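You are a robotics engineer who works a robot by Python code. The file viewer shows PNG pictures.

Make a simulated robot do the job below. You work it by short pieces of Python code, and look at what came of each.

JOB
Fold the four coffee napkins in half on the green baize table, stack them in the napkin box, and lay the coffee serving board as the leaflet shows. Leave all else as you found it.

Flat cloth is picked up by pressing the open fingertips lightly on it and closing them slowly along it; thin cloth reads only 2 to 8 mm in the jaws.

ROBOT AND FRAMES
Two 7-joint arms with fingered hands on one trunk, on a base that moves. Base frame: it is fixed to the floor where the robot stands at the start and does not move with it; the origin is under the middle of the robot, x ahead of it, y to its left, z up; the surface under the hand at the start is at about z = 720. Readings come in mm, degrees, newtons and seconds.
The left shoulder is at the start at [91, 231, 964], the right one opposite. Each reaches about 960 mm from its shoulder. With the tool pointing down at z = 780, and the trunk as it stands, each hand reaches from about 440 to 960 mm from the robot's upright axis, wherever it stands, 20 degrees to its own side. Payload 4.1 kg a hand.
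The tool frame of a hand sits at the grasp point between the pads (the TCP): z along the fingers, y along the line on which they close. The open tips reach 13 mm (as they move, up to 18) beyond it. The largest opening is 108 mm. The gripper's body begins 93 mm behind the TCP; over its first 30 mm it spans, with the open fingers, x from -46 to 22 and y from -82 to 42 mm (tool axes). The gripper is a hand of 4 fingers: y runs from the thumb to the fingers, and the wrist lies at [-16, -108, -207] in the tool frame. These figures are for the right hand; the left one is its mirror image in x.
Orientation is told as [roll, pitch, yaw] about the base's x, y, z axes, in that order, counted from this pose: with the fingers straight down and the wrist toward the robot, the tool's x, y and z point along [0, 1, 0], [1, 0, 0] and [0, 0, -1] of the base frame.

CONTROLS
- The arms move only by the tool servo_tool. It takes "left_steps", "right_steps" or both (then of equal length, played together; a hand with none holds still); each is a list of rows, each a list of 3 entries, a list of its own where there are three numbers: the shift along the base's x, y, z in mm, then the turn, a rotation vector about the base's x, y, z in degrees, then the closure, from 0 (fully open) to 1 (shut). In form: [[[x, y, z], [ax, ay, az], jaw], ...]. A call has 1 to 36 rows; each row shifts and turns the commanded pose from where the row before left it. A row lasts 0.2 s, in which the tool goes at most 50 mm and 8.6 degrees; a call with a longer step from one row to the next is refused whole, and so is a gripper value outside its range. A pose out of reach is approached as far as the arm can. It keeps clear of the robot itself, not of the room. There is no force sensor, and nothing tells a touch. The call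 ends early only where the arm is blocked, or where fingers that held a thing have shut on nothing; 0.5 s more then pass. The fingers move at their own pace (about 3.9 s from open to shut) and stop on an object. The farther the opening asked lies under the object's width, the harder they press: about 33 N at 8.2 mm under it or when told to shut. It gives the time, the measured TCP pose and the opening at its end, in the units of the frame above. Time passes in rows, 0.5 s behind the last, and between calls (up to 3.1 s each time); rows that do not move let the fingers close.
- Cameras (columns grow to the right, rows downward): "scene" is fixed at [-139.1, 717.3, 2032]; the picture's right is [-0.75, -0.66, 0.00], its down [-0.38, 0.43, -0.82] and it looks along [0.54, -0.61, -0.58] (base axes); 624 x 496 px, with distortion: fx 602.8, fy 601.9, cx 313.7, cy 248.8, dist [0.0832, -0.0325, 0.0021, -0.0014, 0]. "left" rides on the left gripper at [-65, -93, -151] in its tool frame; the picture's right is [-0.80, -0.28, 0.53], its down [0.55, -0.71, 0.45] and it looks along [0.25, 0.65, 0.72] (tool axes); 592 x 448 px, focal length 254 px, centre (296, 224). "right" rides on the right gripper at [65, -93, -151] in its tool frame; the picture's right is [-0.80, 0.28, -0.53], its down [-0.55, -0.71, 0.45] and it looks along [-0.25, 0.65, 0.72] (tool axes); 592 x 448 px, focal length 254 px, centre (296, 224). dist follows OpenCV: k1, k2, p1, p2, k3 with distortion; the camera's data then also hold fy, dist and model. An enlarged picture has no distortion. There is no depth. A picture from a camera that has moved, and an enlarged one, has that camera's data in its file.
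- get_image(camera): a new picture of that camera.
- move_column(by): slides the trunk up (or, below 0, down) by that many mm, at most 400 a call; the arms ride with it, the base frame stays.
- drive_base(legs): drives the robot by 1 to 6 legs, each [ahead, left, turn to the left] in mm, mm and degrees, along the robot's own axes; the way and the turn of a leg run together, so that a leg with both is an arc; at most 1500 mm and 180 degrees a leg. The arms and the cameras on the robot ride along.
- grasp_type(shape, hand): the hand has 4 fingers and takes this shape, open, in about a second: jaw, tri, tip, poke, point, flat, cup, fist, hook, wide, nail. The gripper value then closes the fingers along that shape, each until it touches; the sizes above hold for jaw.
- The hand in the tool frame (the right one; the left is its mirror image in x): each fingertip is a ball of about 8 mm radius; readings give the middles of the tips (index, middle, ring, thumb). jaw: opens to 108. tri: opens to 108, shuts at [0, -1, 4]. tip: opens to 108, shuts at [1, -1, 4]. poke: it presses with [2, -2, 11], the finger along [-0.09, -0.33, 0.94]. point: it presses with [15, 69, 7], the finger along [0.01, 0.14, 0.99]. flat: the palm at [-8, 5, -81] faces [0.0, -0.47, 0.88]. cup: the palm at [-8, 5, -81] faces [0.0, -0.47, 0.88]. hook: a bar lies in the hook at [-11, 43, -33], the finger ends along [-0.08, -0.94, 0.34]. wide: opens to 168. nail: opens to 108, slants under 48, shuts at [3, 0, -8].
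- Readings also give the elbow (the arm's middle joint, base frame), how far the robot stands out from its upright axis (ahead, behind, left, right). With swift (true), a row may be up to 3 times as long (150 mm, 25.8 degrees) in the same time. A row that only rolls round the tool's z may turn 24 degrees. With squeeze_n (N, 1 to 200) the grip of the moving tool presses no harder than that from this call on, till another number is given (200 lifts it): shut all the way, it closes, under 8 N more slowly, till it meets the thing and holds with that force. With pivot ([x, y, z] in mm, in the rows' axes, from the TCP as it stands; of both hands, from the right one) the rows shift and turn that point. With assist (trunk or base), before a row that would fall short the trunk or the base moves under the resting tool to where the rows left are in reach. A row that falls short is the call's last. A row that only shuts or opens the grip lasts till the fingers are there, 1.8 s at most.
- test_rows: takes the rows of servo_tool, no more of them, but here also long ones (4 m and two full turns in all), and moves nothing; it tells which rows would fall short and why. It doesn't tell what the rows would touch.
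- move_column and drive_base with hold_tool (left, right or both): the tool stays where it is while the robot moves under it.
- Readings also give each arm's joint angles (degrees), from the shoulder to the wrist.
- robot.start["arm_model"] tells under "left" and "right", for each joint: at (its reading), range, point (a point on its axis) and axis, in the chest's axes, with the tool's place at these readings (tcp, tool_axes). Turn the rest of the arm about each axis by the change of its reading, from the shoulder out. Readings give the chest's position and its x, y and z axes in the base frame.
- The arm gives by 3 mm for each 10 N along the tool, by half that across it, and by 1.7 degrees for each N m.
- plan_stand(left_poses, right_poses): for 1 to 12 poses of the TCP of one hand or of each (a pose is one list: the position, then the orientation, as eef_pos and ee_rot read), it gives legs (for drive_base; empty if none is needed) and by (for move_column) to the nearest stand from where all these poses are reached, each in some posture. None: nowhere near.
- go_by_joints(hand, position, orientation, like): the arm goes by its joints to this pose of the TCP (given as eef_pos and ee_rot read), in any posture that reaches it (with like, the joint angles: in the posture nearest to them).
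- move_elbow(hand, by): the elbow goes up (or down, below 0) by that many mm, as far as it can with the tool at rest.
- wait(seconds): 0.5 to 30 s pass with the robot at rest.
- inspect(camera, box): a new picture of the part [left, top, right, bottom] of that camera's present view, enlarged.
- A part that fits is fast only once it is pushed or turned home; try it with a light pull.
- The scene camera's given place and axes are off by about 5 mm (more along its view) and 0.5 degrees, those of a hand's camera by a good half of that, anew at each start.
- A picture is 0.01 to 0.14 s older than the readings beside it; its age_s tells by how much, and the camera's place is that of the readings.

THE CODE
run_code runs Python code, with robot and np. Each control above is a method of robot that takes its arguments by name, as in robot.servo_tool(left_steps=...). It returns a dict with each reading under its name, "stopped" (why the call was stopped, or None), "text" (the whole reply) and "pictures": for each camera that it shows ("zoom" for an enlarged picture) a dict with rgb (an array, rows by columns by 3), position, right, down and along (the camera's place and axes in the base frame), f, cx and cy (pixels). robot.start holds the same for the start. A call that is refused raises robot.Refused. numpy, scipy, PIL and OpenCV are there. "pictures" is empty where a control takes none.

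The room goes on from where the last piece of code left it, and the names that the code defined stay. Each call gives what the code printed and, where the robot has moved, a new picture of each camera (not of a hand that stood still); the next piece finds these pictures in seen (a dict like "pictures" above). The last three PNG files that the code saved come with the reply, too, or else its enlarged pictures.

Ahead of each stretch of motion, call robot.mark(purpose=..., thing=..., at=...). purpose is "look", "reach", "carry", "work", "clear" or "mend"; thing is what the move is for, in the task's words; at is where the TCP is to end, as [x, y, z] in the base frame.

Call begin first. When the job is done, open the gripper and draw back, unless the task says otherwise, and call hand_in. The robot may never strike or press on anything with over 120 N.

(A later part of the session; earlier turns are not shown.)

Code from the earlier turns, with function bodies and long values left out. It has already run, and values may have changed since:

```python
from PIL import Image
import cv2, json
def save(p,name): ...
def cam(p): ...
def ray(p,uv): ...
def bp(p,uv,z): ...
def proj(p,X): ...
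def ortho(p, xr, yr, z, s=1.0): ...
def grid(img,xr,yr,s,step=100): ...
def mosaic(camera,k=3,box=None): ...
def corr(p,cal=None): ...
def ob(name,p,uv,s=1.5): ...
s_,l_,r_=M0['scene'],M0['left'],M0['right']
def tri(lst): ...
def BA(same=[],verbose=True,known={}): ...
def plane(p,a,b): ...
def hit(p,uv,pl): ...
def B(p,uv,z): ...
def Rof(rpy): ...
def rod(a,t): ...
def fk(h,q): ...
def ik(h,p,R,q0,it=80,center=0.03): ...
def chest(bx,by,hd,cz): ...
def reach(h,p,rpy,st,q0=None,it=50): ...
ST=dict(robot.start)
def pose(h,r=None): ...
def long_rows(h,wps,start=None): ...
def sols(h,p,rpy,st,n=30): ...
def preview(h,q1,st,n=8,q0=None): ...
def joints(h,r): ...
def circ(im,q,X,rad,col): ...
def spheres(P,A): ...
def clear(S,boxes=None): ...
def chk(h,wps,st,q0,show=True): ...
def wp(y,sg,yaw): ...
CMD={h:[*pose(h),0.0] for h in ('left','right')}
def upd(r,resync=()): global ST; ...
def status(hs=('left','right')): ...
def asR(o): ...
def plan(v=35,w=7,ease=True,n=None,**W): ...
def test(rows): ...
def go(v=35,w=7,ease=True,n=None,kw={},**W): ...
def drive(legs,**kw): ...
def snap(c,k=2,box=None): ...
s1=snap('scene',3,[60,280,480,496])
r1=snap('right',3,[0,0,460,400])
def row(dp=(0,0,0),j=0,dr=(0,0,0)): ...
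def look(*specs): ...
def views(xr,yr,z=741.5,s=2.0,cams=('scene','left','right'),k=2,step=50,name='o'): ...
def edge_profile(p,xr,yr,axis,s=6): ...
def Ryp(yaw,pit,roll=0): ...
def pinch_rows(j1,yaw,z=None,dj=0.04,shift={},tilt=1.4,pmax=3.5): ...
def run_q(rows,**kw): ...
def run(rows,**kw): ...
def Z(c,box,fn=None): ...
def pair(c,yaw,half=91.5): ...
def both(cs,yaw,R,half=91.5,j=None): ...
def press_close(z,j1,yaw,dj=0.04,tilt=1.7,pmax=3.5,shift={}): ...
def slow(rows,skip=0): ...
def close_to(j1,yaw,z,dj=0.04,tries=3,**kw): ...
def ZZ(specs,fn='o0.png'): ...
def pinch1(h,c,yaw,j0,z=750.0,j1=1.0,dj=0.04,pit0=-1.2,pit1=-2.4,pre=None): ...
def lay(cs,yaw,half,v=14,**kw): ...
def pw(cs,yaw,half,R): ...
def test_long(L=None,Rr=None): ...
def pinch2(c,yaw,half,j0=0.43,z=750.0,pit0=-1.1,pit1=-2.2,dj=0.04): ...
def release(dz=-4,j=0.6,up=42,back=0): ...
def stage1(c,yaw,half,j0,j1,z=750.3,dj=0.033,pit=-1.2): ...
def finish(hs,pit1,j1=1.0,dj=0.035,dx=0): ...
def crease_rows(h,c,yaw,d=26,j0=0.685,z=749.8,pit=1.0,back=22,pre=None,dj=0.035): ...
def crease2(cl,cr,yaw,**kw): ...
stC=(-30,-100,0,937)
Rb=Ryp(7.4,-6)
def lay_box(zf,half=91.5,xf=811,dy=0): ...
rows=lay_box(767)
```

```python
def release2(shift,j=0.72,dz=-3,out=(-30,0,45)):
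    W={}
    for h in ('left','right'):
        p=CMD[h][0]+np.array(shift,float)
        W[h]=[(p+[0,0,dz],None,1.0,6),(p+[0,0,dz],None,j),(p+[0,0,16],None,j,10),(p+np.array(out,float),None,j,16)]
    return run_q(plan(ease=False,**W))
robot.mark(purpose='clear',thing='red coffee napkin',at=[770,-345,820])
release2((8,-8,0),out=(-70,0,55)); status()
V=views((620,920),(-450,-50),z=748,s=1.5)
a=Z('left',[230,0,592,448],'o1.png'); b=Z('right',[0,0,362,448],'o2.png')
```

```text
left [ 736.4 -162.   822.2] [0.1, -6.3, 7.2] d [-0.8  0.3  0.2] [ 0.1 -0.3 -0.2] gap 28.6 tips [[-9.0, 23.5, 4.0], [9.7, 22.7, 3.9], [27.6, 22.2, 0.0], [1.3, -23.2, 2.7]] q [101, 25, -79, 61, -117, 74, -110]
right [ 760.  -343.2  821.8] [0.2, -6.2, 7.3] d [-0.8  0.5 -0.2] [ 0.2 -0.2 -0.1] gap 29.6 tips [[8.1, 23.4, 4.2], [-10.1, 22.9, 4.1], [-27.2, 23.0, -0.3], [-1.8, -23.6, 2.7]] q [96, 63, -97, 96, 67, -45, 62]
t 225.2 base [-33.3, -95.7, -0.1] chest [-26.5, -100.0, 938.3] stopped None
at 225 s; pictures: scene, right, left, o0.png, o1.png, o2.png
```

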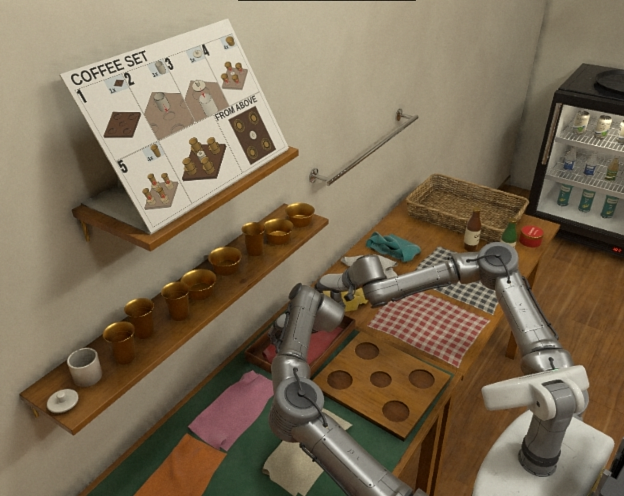

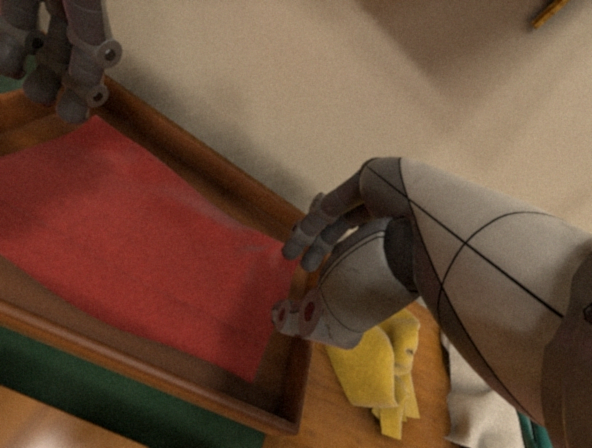

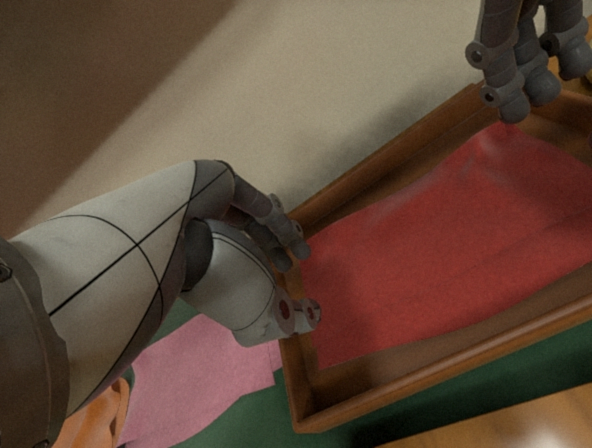

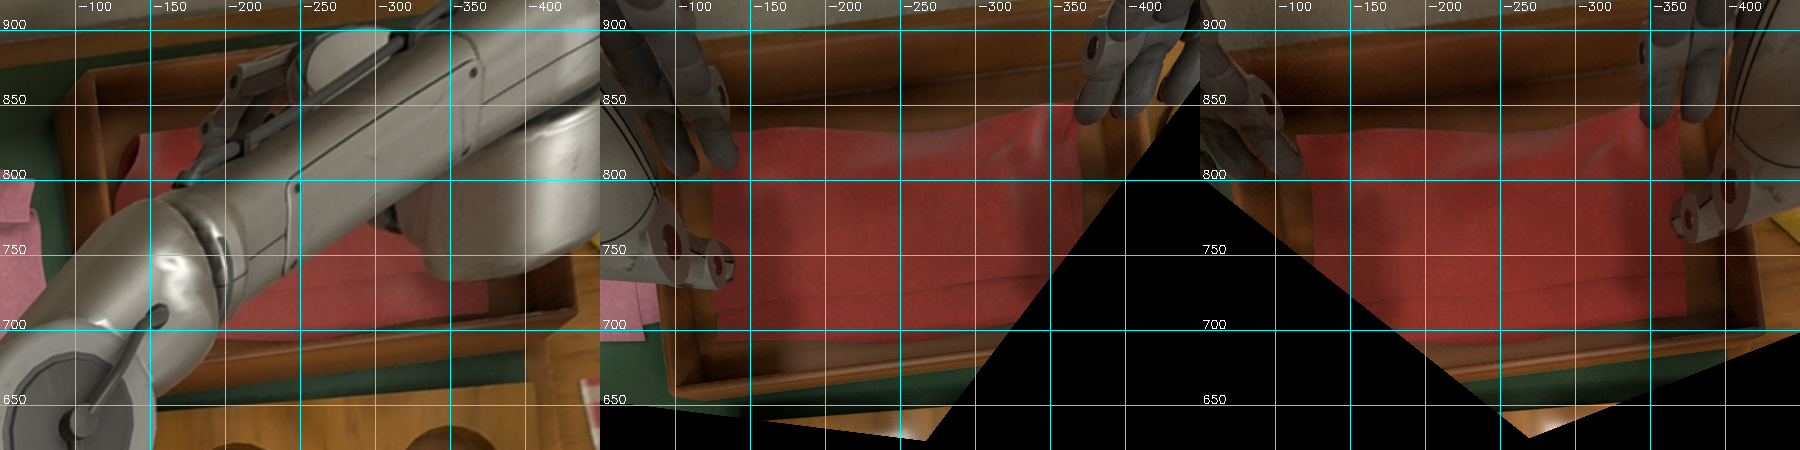

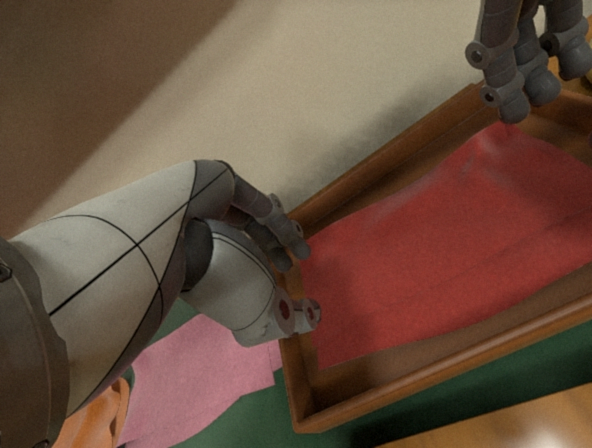

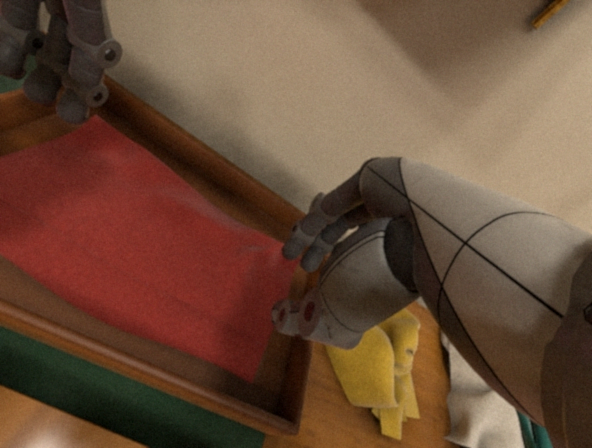

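```python
robot.mark(purpose='work',thing='red coffee napkin',at=[760,-340,760])
Rg=Ryp(7.4,-1.6)
run_q(plan(ease=False,left=[((754,-160,775),Rg,0.72,14),((755,-160,759.5),Rg,0.72,5)],right=[((777,-338,775),Rg,0.72,14),((778,-338,759.5),Rg,0.72,5)])); status()
```

```text
left [ 754.5 -159.8  761.1] [-0.1, -1.7, 7.3] d [-0.5  0.2  1.6] [-0.1 -0.1 -0.1] gap 28.6 tips [[-9.0, 23.5, 4.0], [9.7, 22.7, 3.9], [27.6, 22.2, 0.0], [1.3, -23.2, 2.7]] q [96, 21, -79, 52, -115, 70, -116]
right [ 777.4 -337.5  760.5] [0.0, -1.7, 7.4] d [-0.6  0.5  1. ] [ 0.  -0.1 -0. ] gap 29.6 tips [[8.1, 23.4, 4.2], [-10.1, 22.9, 4.1], [-27.2, 23.0, -0.3], [-0.9, -23.7, 3.5]] q [93, 57, -99, 89, 70, -43, 58]
t 227.0 base [-33.3, -95.7, -0.1] chest [-26.7, -99.8, 937.9] stopped None
at 227 s; pictures: scene, right, left
```

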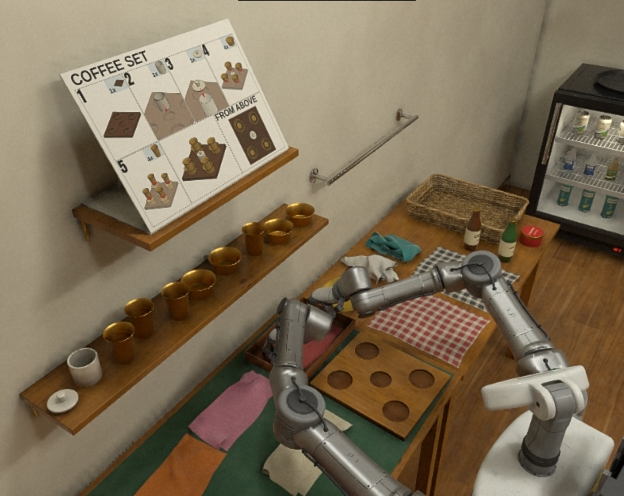

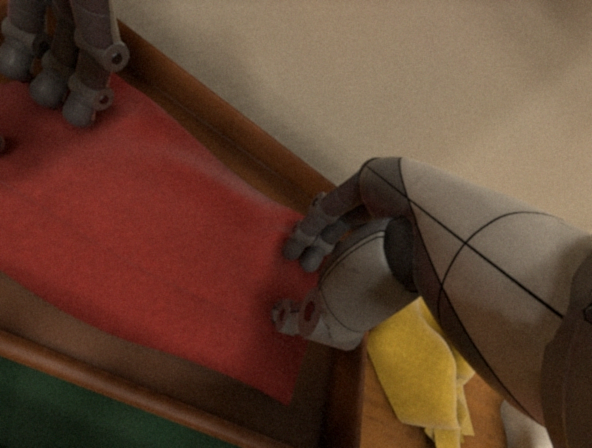

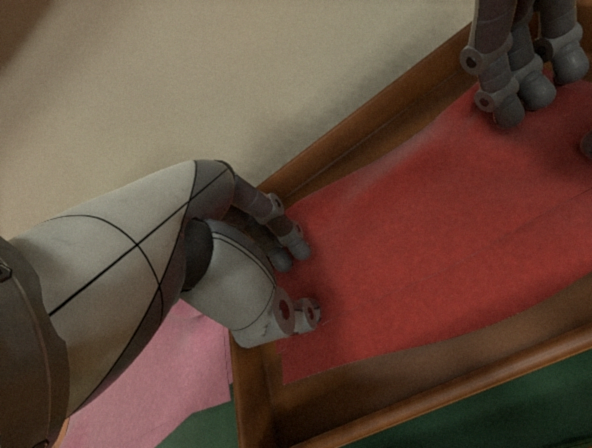

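```python
f7=np.array([np.cos(np.radians(7.4)),np.sin(np.radians(7.4)),0])
run_q(plan(v=5,left=[(CMD['left'][0]-f7*13,None)],right=[(CMD['right'][0]-f7*19,None)])); status()
def enh(xr,yr,z,cams=('left','right'),s=2.5,k=3,fn='o0.png',step=50):
    ims=[]
    for c in cams:
        p=snap(c,3,[100,290,420,496]) if c=='scene' else snap(c,k)
        im=ortho(corr(p),xr,yr,z,s).astype(np.float32); g=im.mean(2)+1
        d=cv2.GaussianBlur(g,(0,0),1.2)/cv2.GaussianBlur(g,(0,0),8)
        im=np.clip((im/255)**0.6*255*(d**5)[...,None],0,255).astype('uint8')
        ims.append(grid(im,xr,yr,s,step))
    Image.fromarray(np.hstack(ims)).save(fn)
enh((650,890),(-420,-80),750)
```

```text
left [ 742.4 -161.   760.7] [0.0, -1.6, 7.4] d [0.3 0.7 1.2] [ 0. -0.  0.] gap 30.6 tips [[-9.0, 23.5, 4.0], [9.7, 22.7, 3.9], [27.6, 22.2, 0.0], [0.9, -24.0, 4.0]] q [96, 22, -80, 56, -115, 71, -113]
right [ 758.9 -340.3  760.4] [0.0, -1.7, 7.4] d [-0.3  0.1  0.9] [ 0.  -0.1 -0. ] gap 30.6 tips [[8.1, 23.4, 4.2], [-10.1, 22.9, 4.1], [-27.2, 23.0, -0.3], [-1.3, -24.5, 3.2]] q [93, 60, -99, 94, 67, -44, 61]
t 228.7 base [-33.3, -95.7, -0.1] chest [-26.6, -99.9, 937.8] stopped None
at 229 s; pictures: scene, right, left, o0.png
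```

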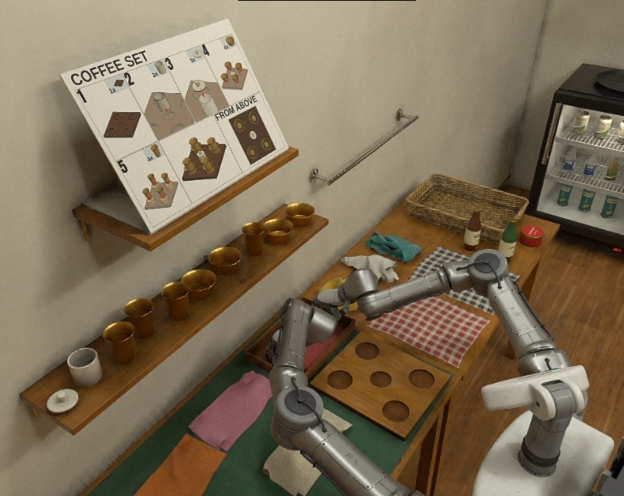

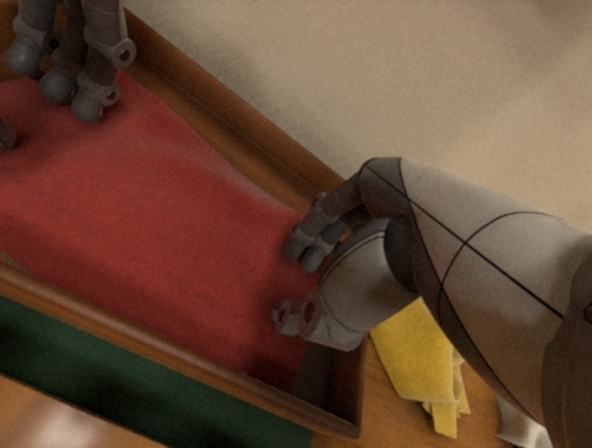

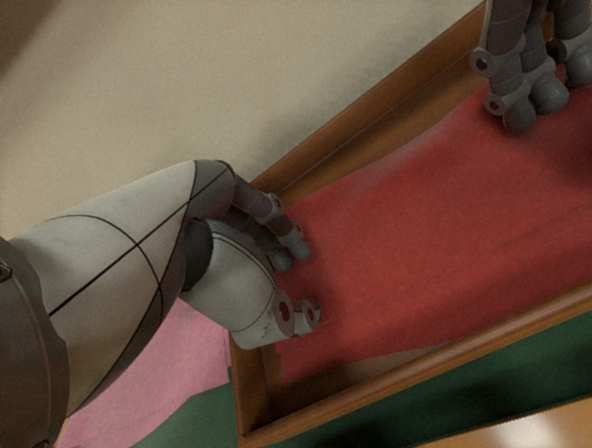

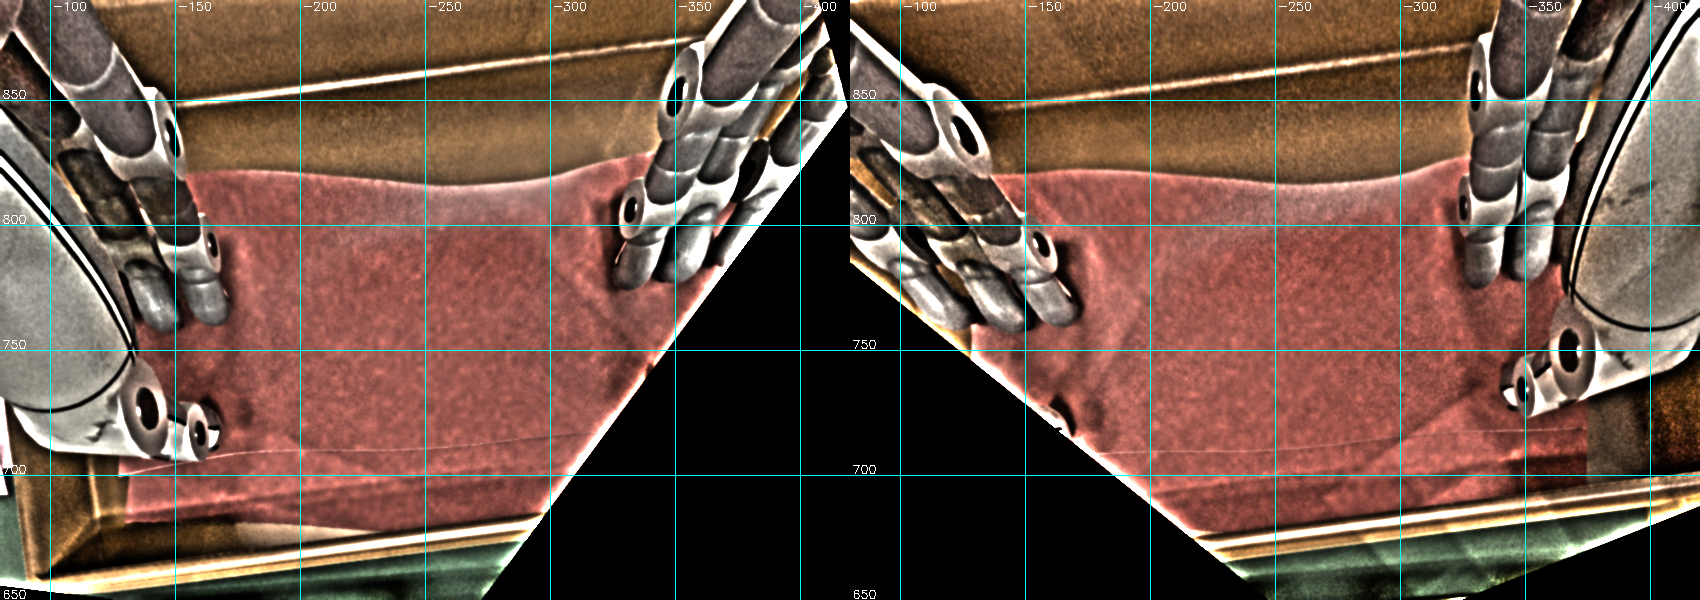

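```python
pl,pr=CMD['left'][0].copy(),CMD['right'][0].copy()
run_q(plan(ease=False,left=[(pl+f7*30,None,0.72,7),(pl+f7*30+[0,0,12],None,0.72,8),(pl+f7*(-5)+[0,0,18],None,0.8,14)],right=[(pr+f7*37+[0,-3,0],None,0.72,7),(pr+f7*37+[0,-3,12],None,0.72,8),(pr+f7*(-5)+[0,-3,18],None,0.8,14)])); status()
enh((650,890),(-420,-80),750)
```

```text
left [ 737.4 -161.8  777.8] [0.0, -1.7, 7.4] d [0.2 0.5 0.3] [ 0.  -0.1  0. ] gap 21.8 tips [[-8.6, 16.5, 4.1], [9.6, 18.6, 4.1], [27.6, 19.9, -0.3], [0.4, -15.9, 2.0]] q [97, 23, -78, 58, -116, 73, -113]
right [ 753.7 -343.7  777.7] [0.0, -1.9, 7.4] d [-0.5  0.4  0.2] [ 0.  -0.3 -0. ] gap 23.1 tips [[7.6, 15.6, 4.1], [-9.2, 18.1, 3.8], [-28.7, 19.4, 0.7], [0.2, -16.2, 1.7]] q [94, 61, -99, 95, 68, -45, 60]
t 231.2 base [-33.3, -95.7, -0.1] chest [-26.3, -100.0, 938.0] stopped None
at 231 s; pictures: scene, right, left, o0.png
```

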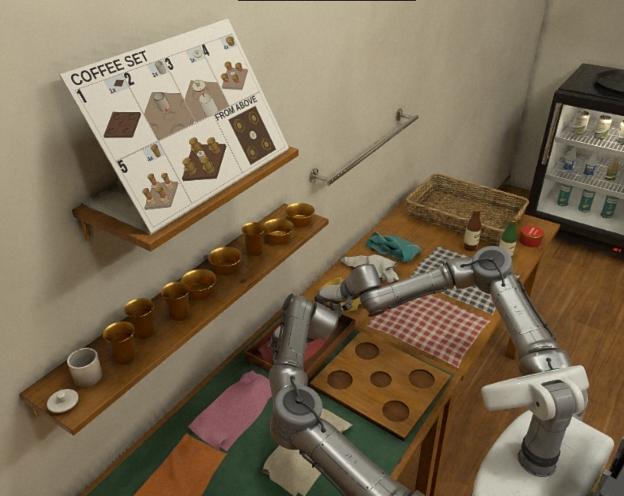

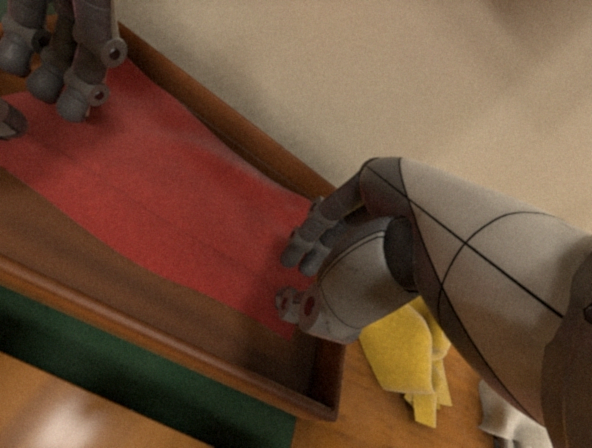

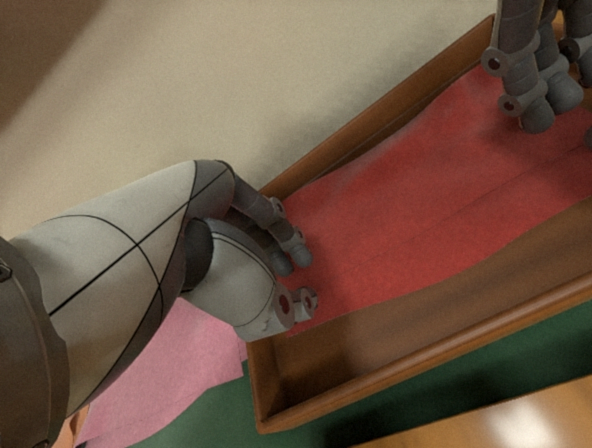

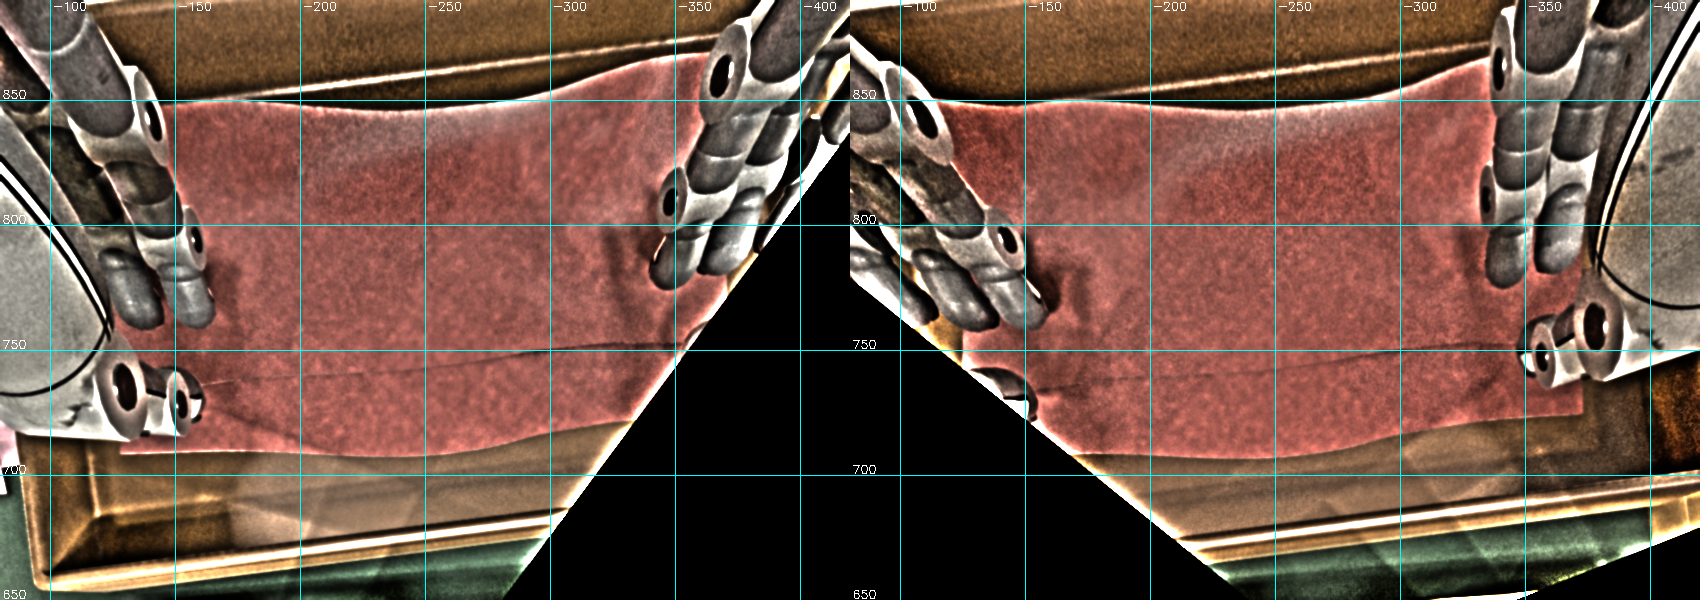

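```python
def even_rows(h,p,yaw,z,j0=0.82,j1=0.965,pit=-5.3,n=4):
    Rg=Ryp(yaw,pit)
    rows=plan(ease=False,**{h:[((p[0],p[1],z+10),Rg,j0,12),((p[0],p[1],z),Rg,j0,4)]})[h]
    return rows,[row((0,0,-0.03),j0+(j1-j0)*(i+1)/n) for i in range(n)]+[row((0,0,-0.03),j1)]
def merge(parts):
    N=max(len(a) for a,b in parts.values()); return {h:[row((0,0,0),CMD[h][2])]*(N-len(a))+a+b for h,(a,b) in parts.items()}
run_q(merge({'left':even_rows('left',(733.5,-166),5,757.8),'right':even_rows('right',(747,-337),5,757.6)})); status()
enh((650,890),(-420,-80),750)
ZZ([('left',[430,40,592,220]),('right',[0,40,162,220])],'o1.png')
```

```text
left [ 733.2 -165.9  759.4] [0.0, -5.3, 5.2] d [-0.3  0.1  1.7] [ 0.  -0.   0.2] gap 3.7 tips [[-8.7, 9.1, 4.0], [9.7, 10.0, 4.4], [27.3, 9.7, 0.2], [-2.3, -6.3, 1.9]] q [96, 23, -80, 62, -120, 71, -109]
right [ 746.2 -336.6  758.4] [0.0, -5.4, 5.1] d [-0.8  0.4  0.9] [ 0.  -0.1  0.1] gap 4.4 tips [[7.3, 9.1, 4.4], [-10.0, 8.1, 3.6], [-26.9, 7.8, 0.4], [2.4, -5.2, 1.2]] q [91, 62, -99, 99, 56, -45, 72]
t 234.4 base [-33.3, -95.7, -0.1] chest [-26.7, -100.0, 938.1] stopped None
at 235 s; pictures: scene, right, left, o0.png, o1.png
```

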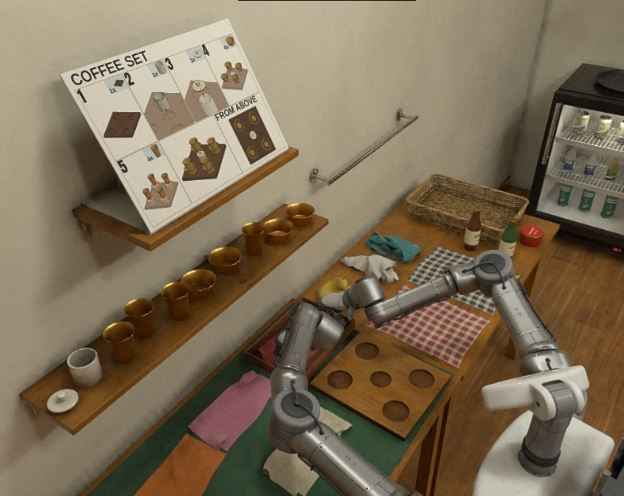

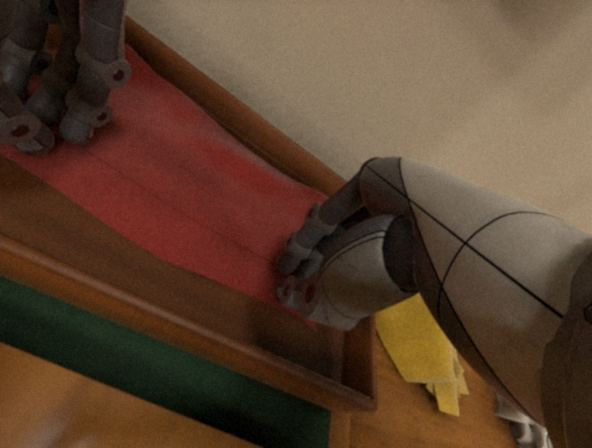

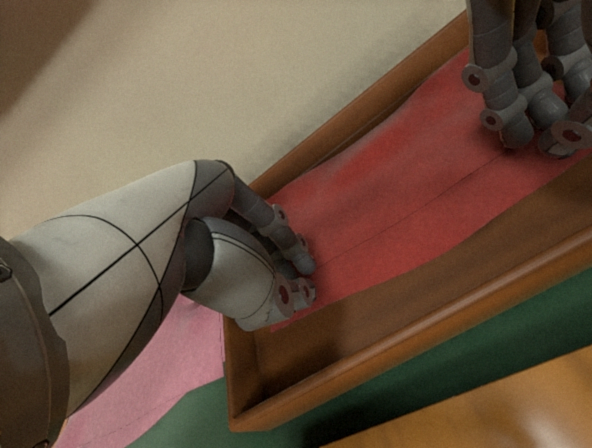

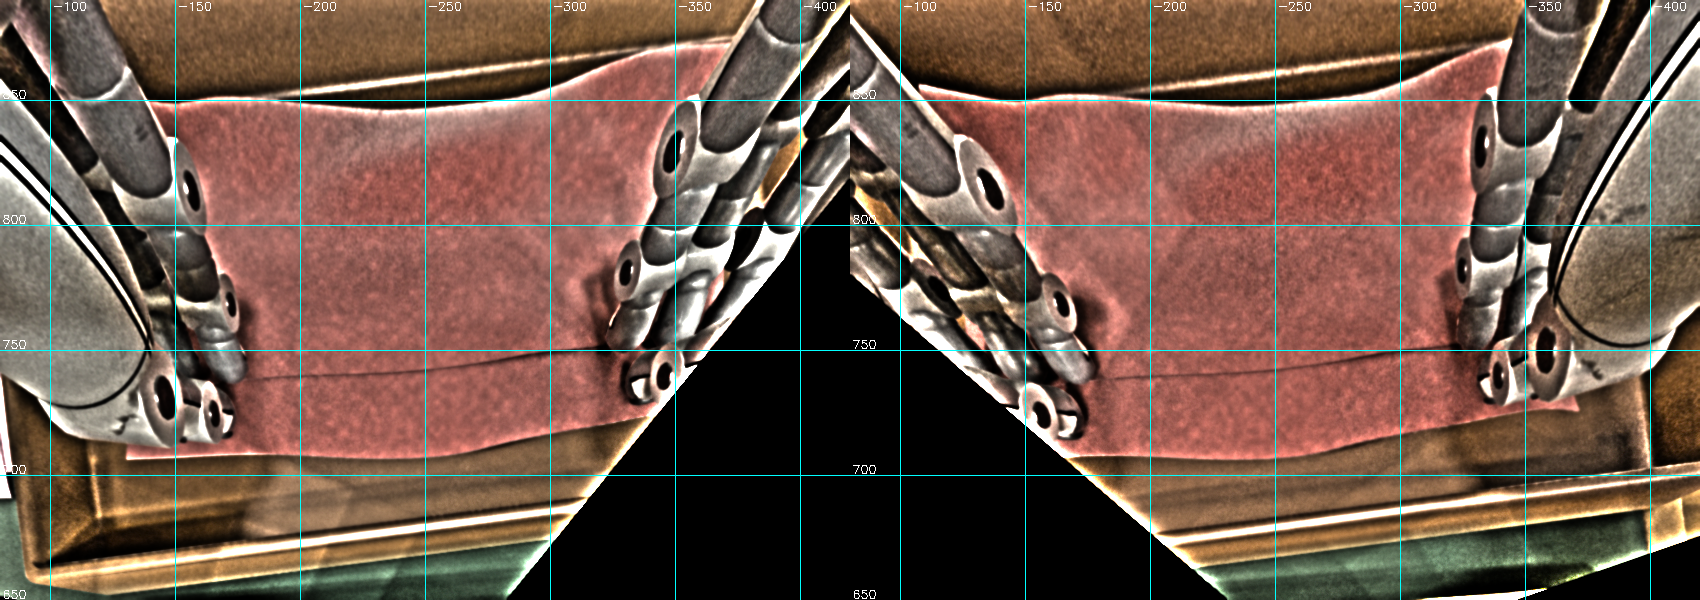

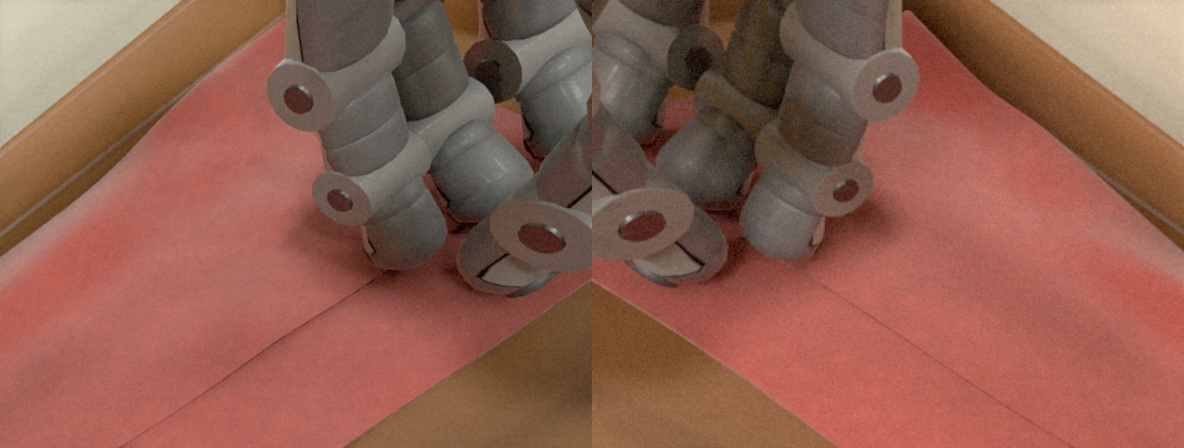

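```python
status()
print(CMD)
```

```text
left [ 733.2 -165.9  759.4] [0.0, -5.3, 5.2] d [-0.3  0.1  1.7] [ 0.  -0.   0.2] gap 3.7 tips [[-8.7, 9.1, 4.0], [9.7, 10.0, 4.4], [27.3, 9.7, 0.2], [-2.3, -6.3, 1.9]] q [96, 23, -80, 62, -120, 71, -109]
right [ 746.2 -336.6  758.4] [0.0, -5.4, 5.1] d [-0.8  0.4  0.9] [ 0.  -0.1  0.1] gap 4.4 tips [[7.3, 9.1, 4.4], [-10.0, 8.1, 3.6], [-26.9, 7.8, 0.4], [2.4, -5.2, 1.2]] q [91, 62, -99, 99, 56, -45, 72]
t 234.4 base [-33.3, -95.7, -0.1] chest [-26.7, -100.0, 938.1] stopped None
{'left': [array([ 733.5 , -166.  ,  757.65]), array([[-8.71553318e-02,  9.91935721e-01,  9.20188722e-02],
       [ 9.96194734e-01,  8.67834343e-02,  8.04285100e-03],
       [-7.72252870e-06,  9.23696932e-02, -9.95724781e-01]]), 0.965], 'right': [array([ 747.  , -337.  ,  757.45]), array([[-8.71511084e-02,  9.91936512e-01,  9.20143512e-02],
       [ 9.96195103e-01,  8.67770971e-02,  8.06544205e-03],
       [ 1.56681656e-05,  9.23671584e-02, -9.95725016e-01]]), 0.965]}
at 235 s; pictures: none, as the robot has not moved
```

```python
p=snap('scene',2); save(p,'o1.png') if False else None
from PIL import Image
Image.fromarray(p['rgb']).save('o1.png')
views((350,950),(-450,480),s=1.0)
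```

```text
at 235 s; pictures: o1.png
```

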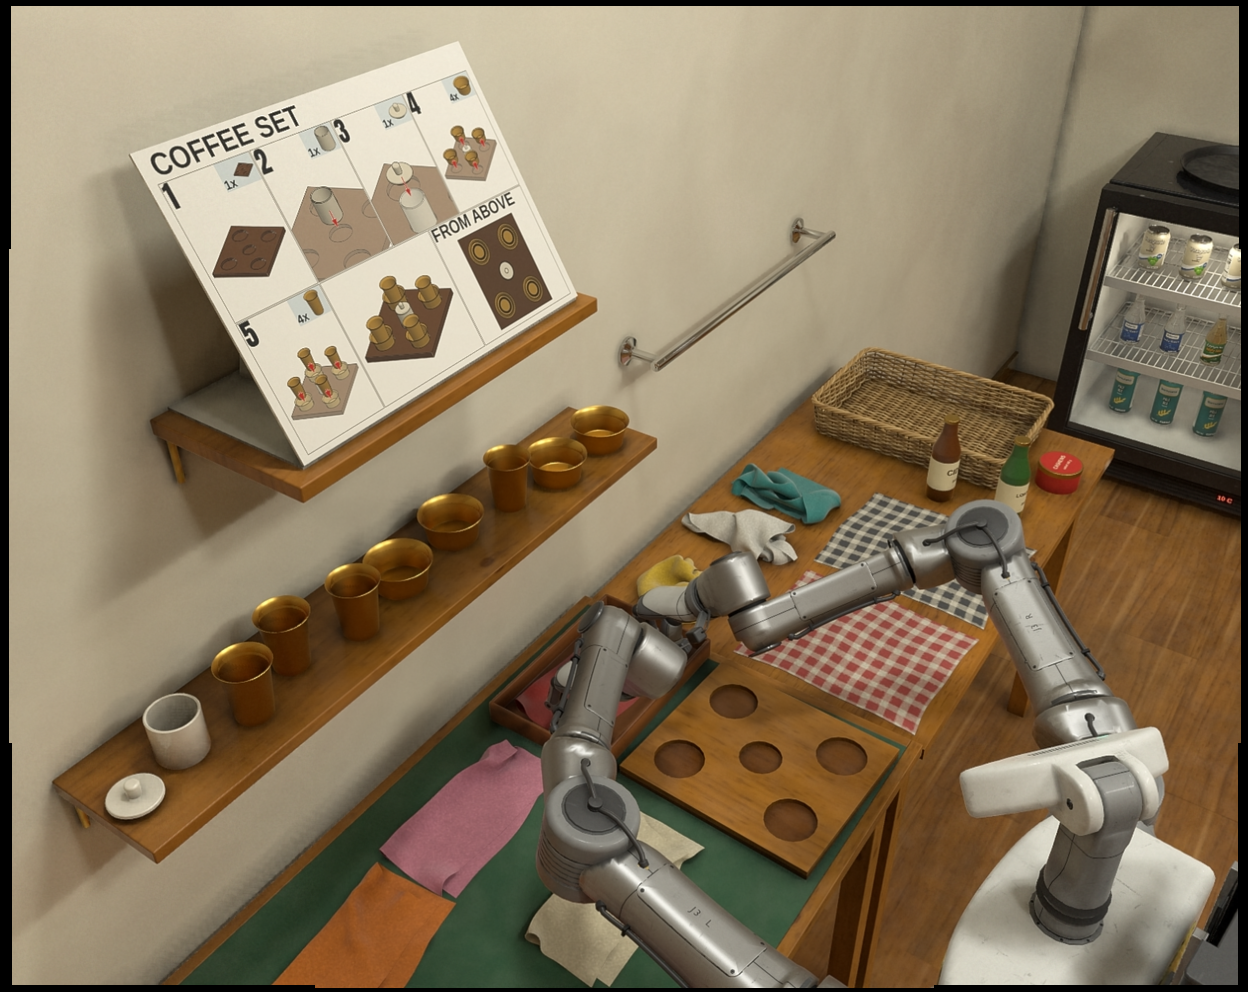

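View /tmp/o0.png

```text
The path /tmp/o0.png does not exist. Please provide a valid path.
```

```python
views((350,950),(-450,480),s=1.0,cams=('scene','left'))
```

```text
at 235 s; pictures: o0.png
```

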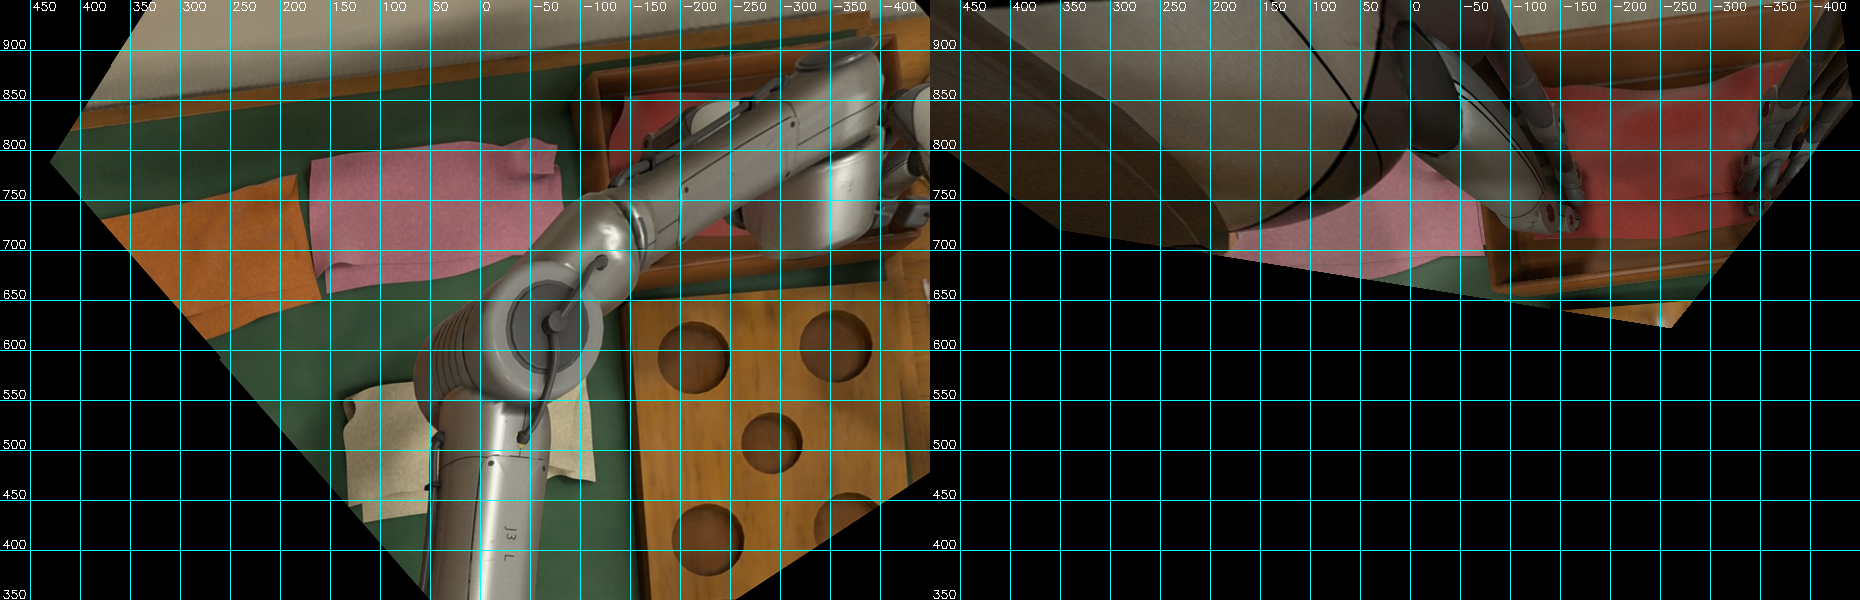

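```python
robot.mark(purpose='reach',thing='pink coffee napkin',at=[785,45,795])
Rg=Ryp(3.5,1.0)
pl,pr=CMD['left'][0].copy(),CMD['right'][0].copy()
W=dict(left=[(pl+[0,0,14],None,None,10),(pl+[0,10,52],None,0.87,22),((760,-20,822),Ryp(4,-2),0.72),((778,135,797),Rg,0.685)],
       right=[(pr+[0,0,14],None,None,10),(pr+[0,10,52],None,0.87,22),((772,-195,822),Ryp(4,-2),0.72),((790,-42,800),Rg,0.685)])
rows=plan(v=35,**W)
test(rows)
ok=run_q(rows,squeeze_n=16); print(ok); status()
```

```text
14 rows: every row is in reach
True
left [777.6 134.8 797.5] [-0.2, 0.9, 3.7] d [-0.4 -0.2  0.5] [-0.2 -0.1  0.2] gap 32.6 tips [[-9.6, 23.3, 3.9], [9.4, 24.6, 3.7], [29.1, 25.0, -0.1], [1.5, -25.8, 2.9]] q [87, 53, -74, 63, -104, 63, -144]
right [789.6 -41.7 800.4] [-0.1, 0.9, 3.4] d [-0.4  0.3  0.4] [-0.1 -0.1 -0.1] gap 35.0 tips [[7.9, 23.7, 3.3], [-9.9, 25.0, 3.6], [-27.9, 24.8, -0.2], [-2.4, -25.2, 3.1]] q [103, 22, -95, 64, 78, -59, 68]
t 238.9 base [-33.3, -95.7, -0.1] chest [-25.9, -97.7, 937.6] stopped None
at 239 s; pictures: scene, right, left
```

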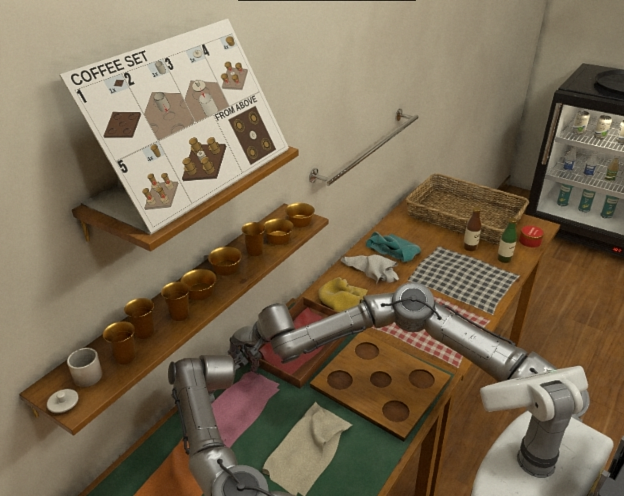

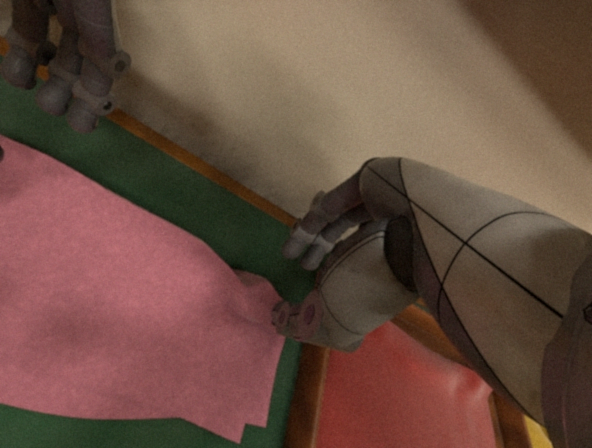

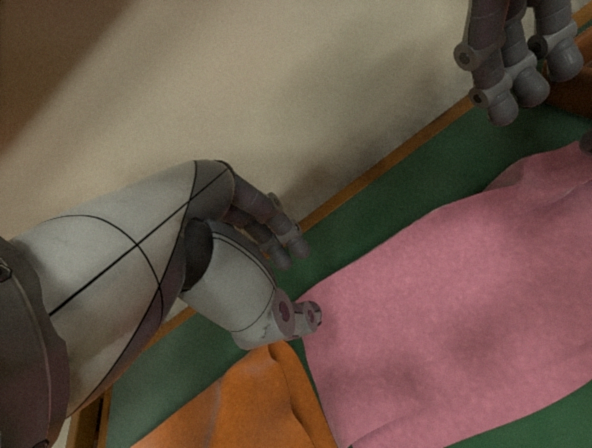

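```python
enh((630,860),(-120,200),745,cams=('scene','left','right'),s=2.0)
ZZ([('right',[170,220,350,448]),('left',[420,100,592,260]),('scene',[190,360,370,496])],'o1.png')
```

```text
at 239 s; pictures: o0.png, o1.png
```

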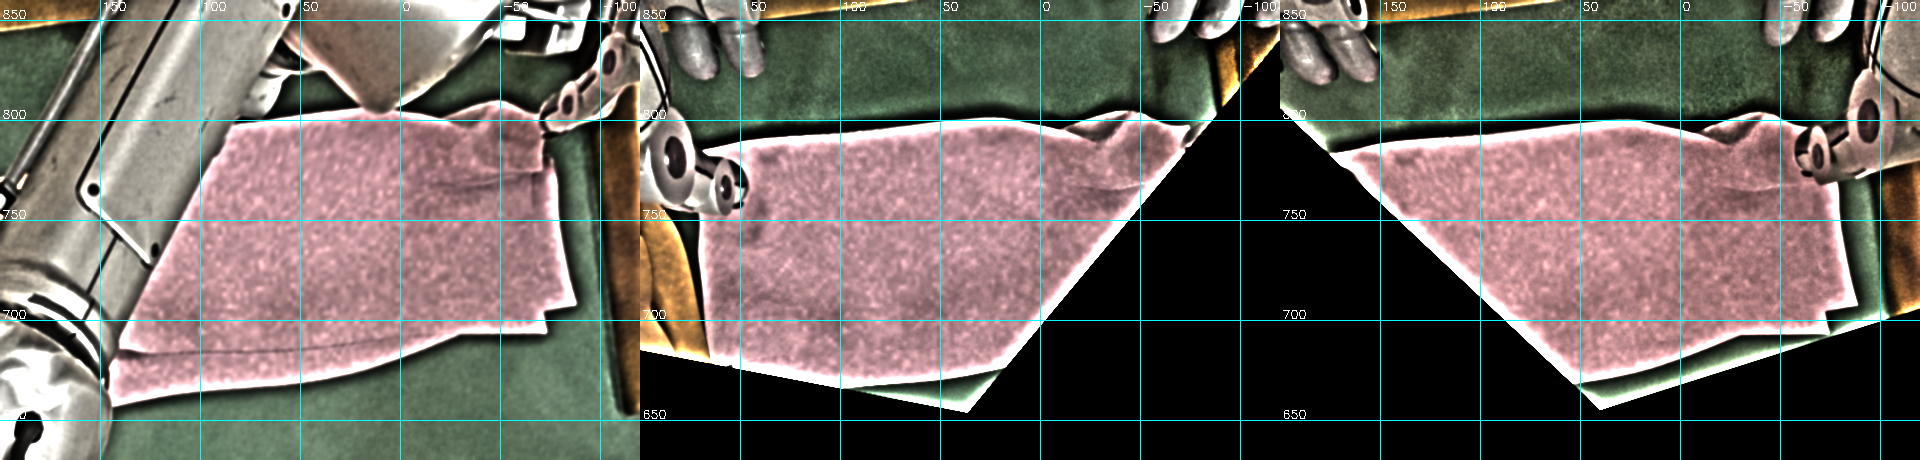

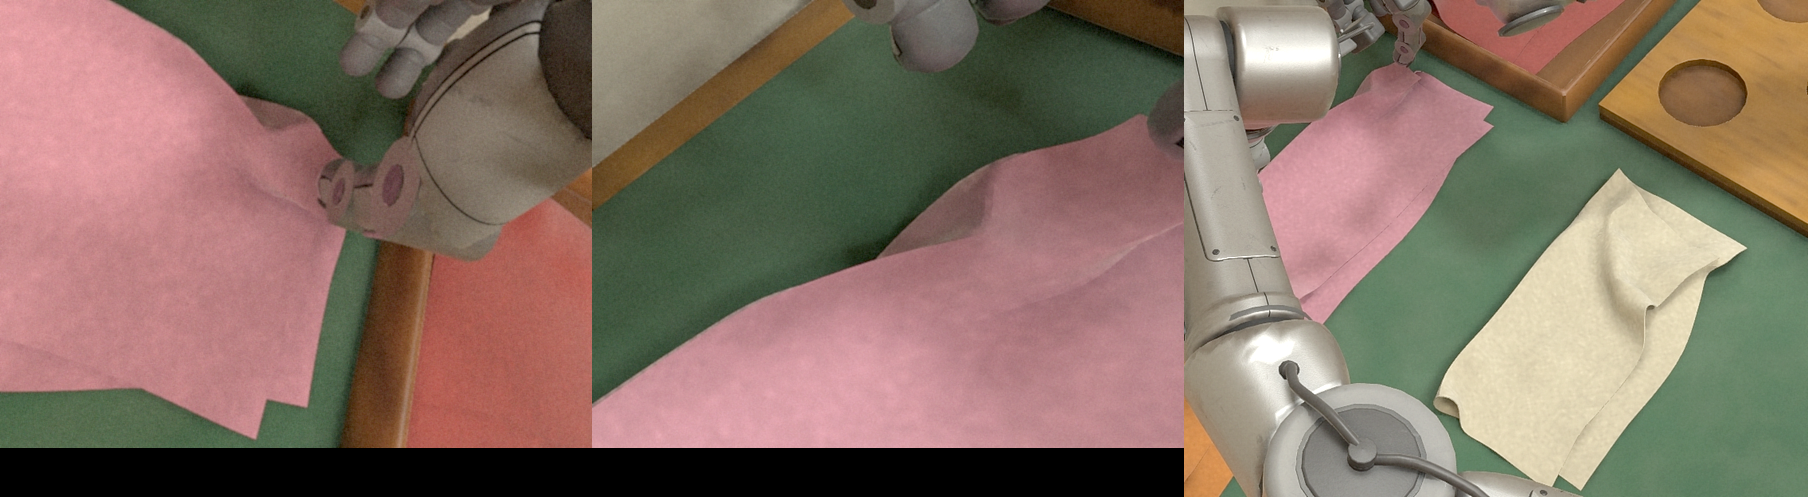

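```python
robot.mark(purpose='reach',thing='pink coffee napkin',at=[770,48,750])
rows=crease2((786,138),(795,-40),3.5)
ok=run_q(rows,squeeze_n=16); print(ok); status()
enh((630,860),(-120,200),745,cams=('scene','left','right'),s=2.0)
```

```text
True
left [762.8 136.7 752.9] [-0.3, 0.6, 3.7] d [-0.3  0.1  3.1] [-0.3 -0.4  0.2] gap 8.8 tips [[-8.3, 11.7, 4.5], [10.4, 11.3, 4.2], [28.5, 7.7, 0.6], [-2.6, -2.0, -0.5]] q [84, 54, -75, 68, -107, 60, -139]
right [772.4 -40.6 752. ] [0.0, 0.7, 3.4] d [0.3 0.8 2.2] [ 0.  -0.3 -0.1] gap 10.9 tips [[9.5, 10.5, 3.2], [-9.9, 11.3, 4.2], [-27.0, 9.2, 0.0], [1.7, -2.9, 0.5]] q [100, 23, -98, 70, 72, -57, 76]
t 242.8 base [-33.3, -95.7, -0.1] chest [-26.9, -97.8, 937.4] stopped None
at 243 s; pictures: scene, right, left, o0.png
```

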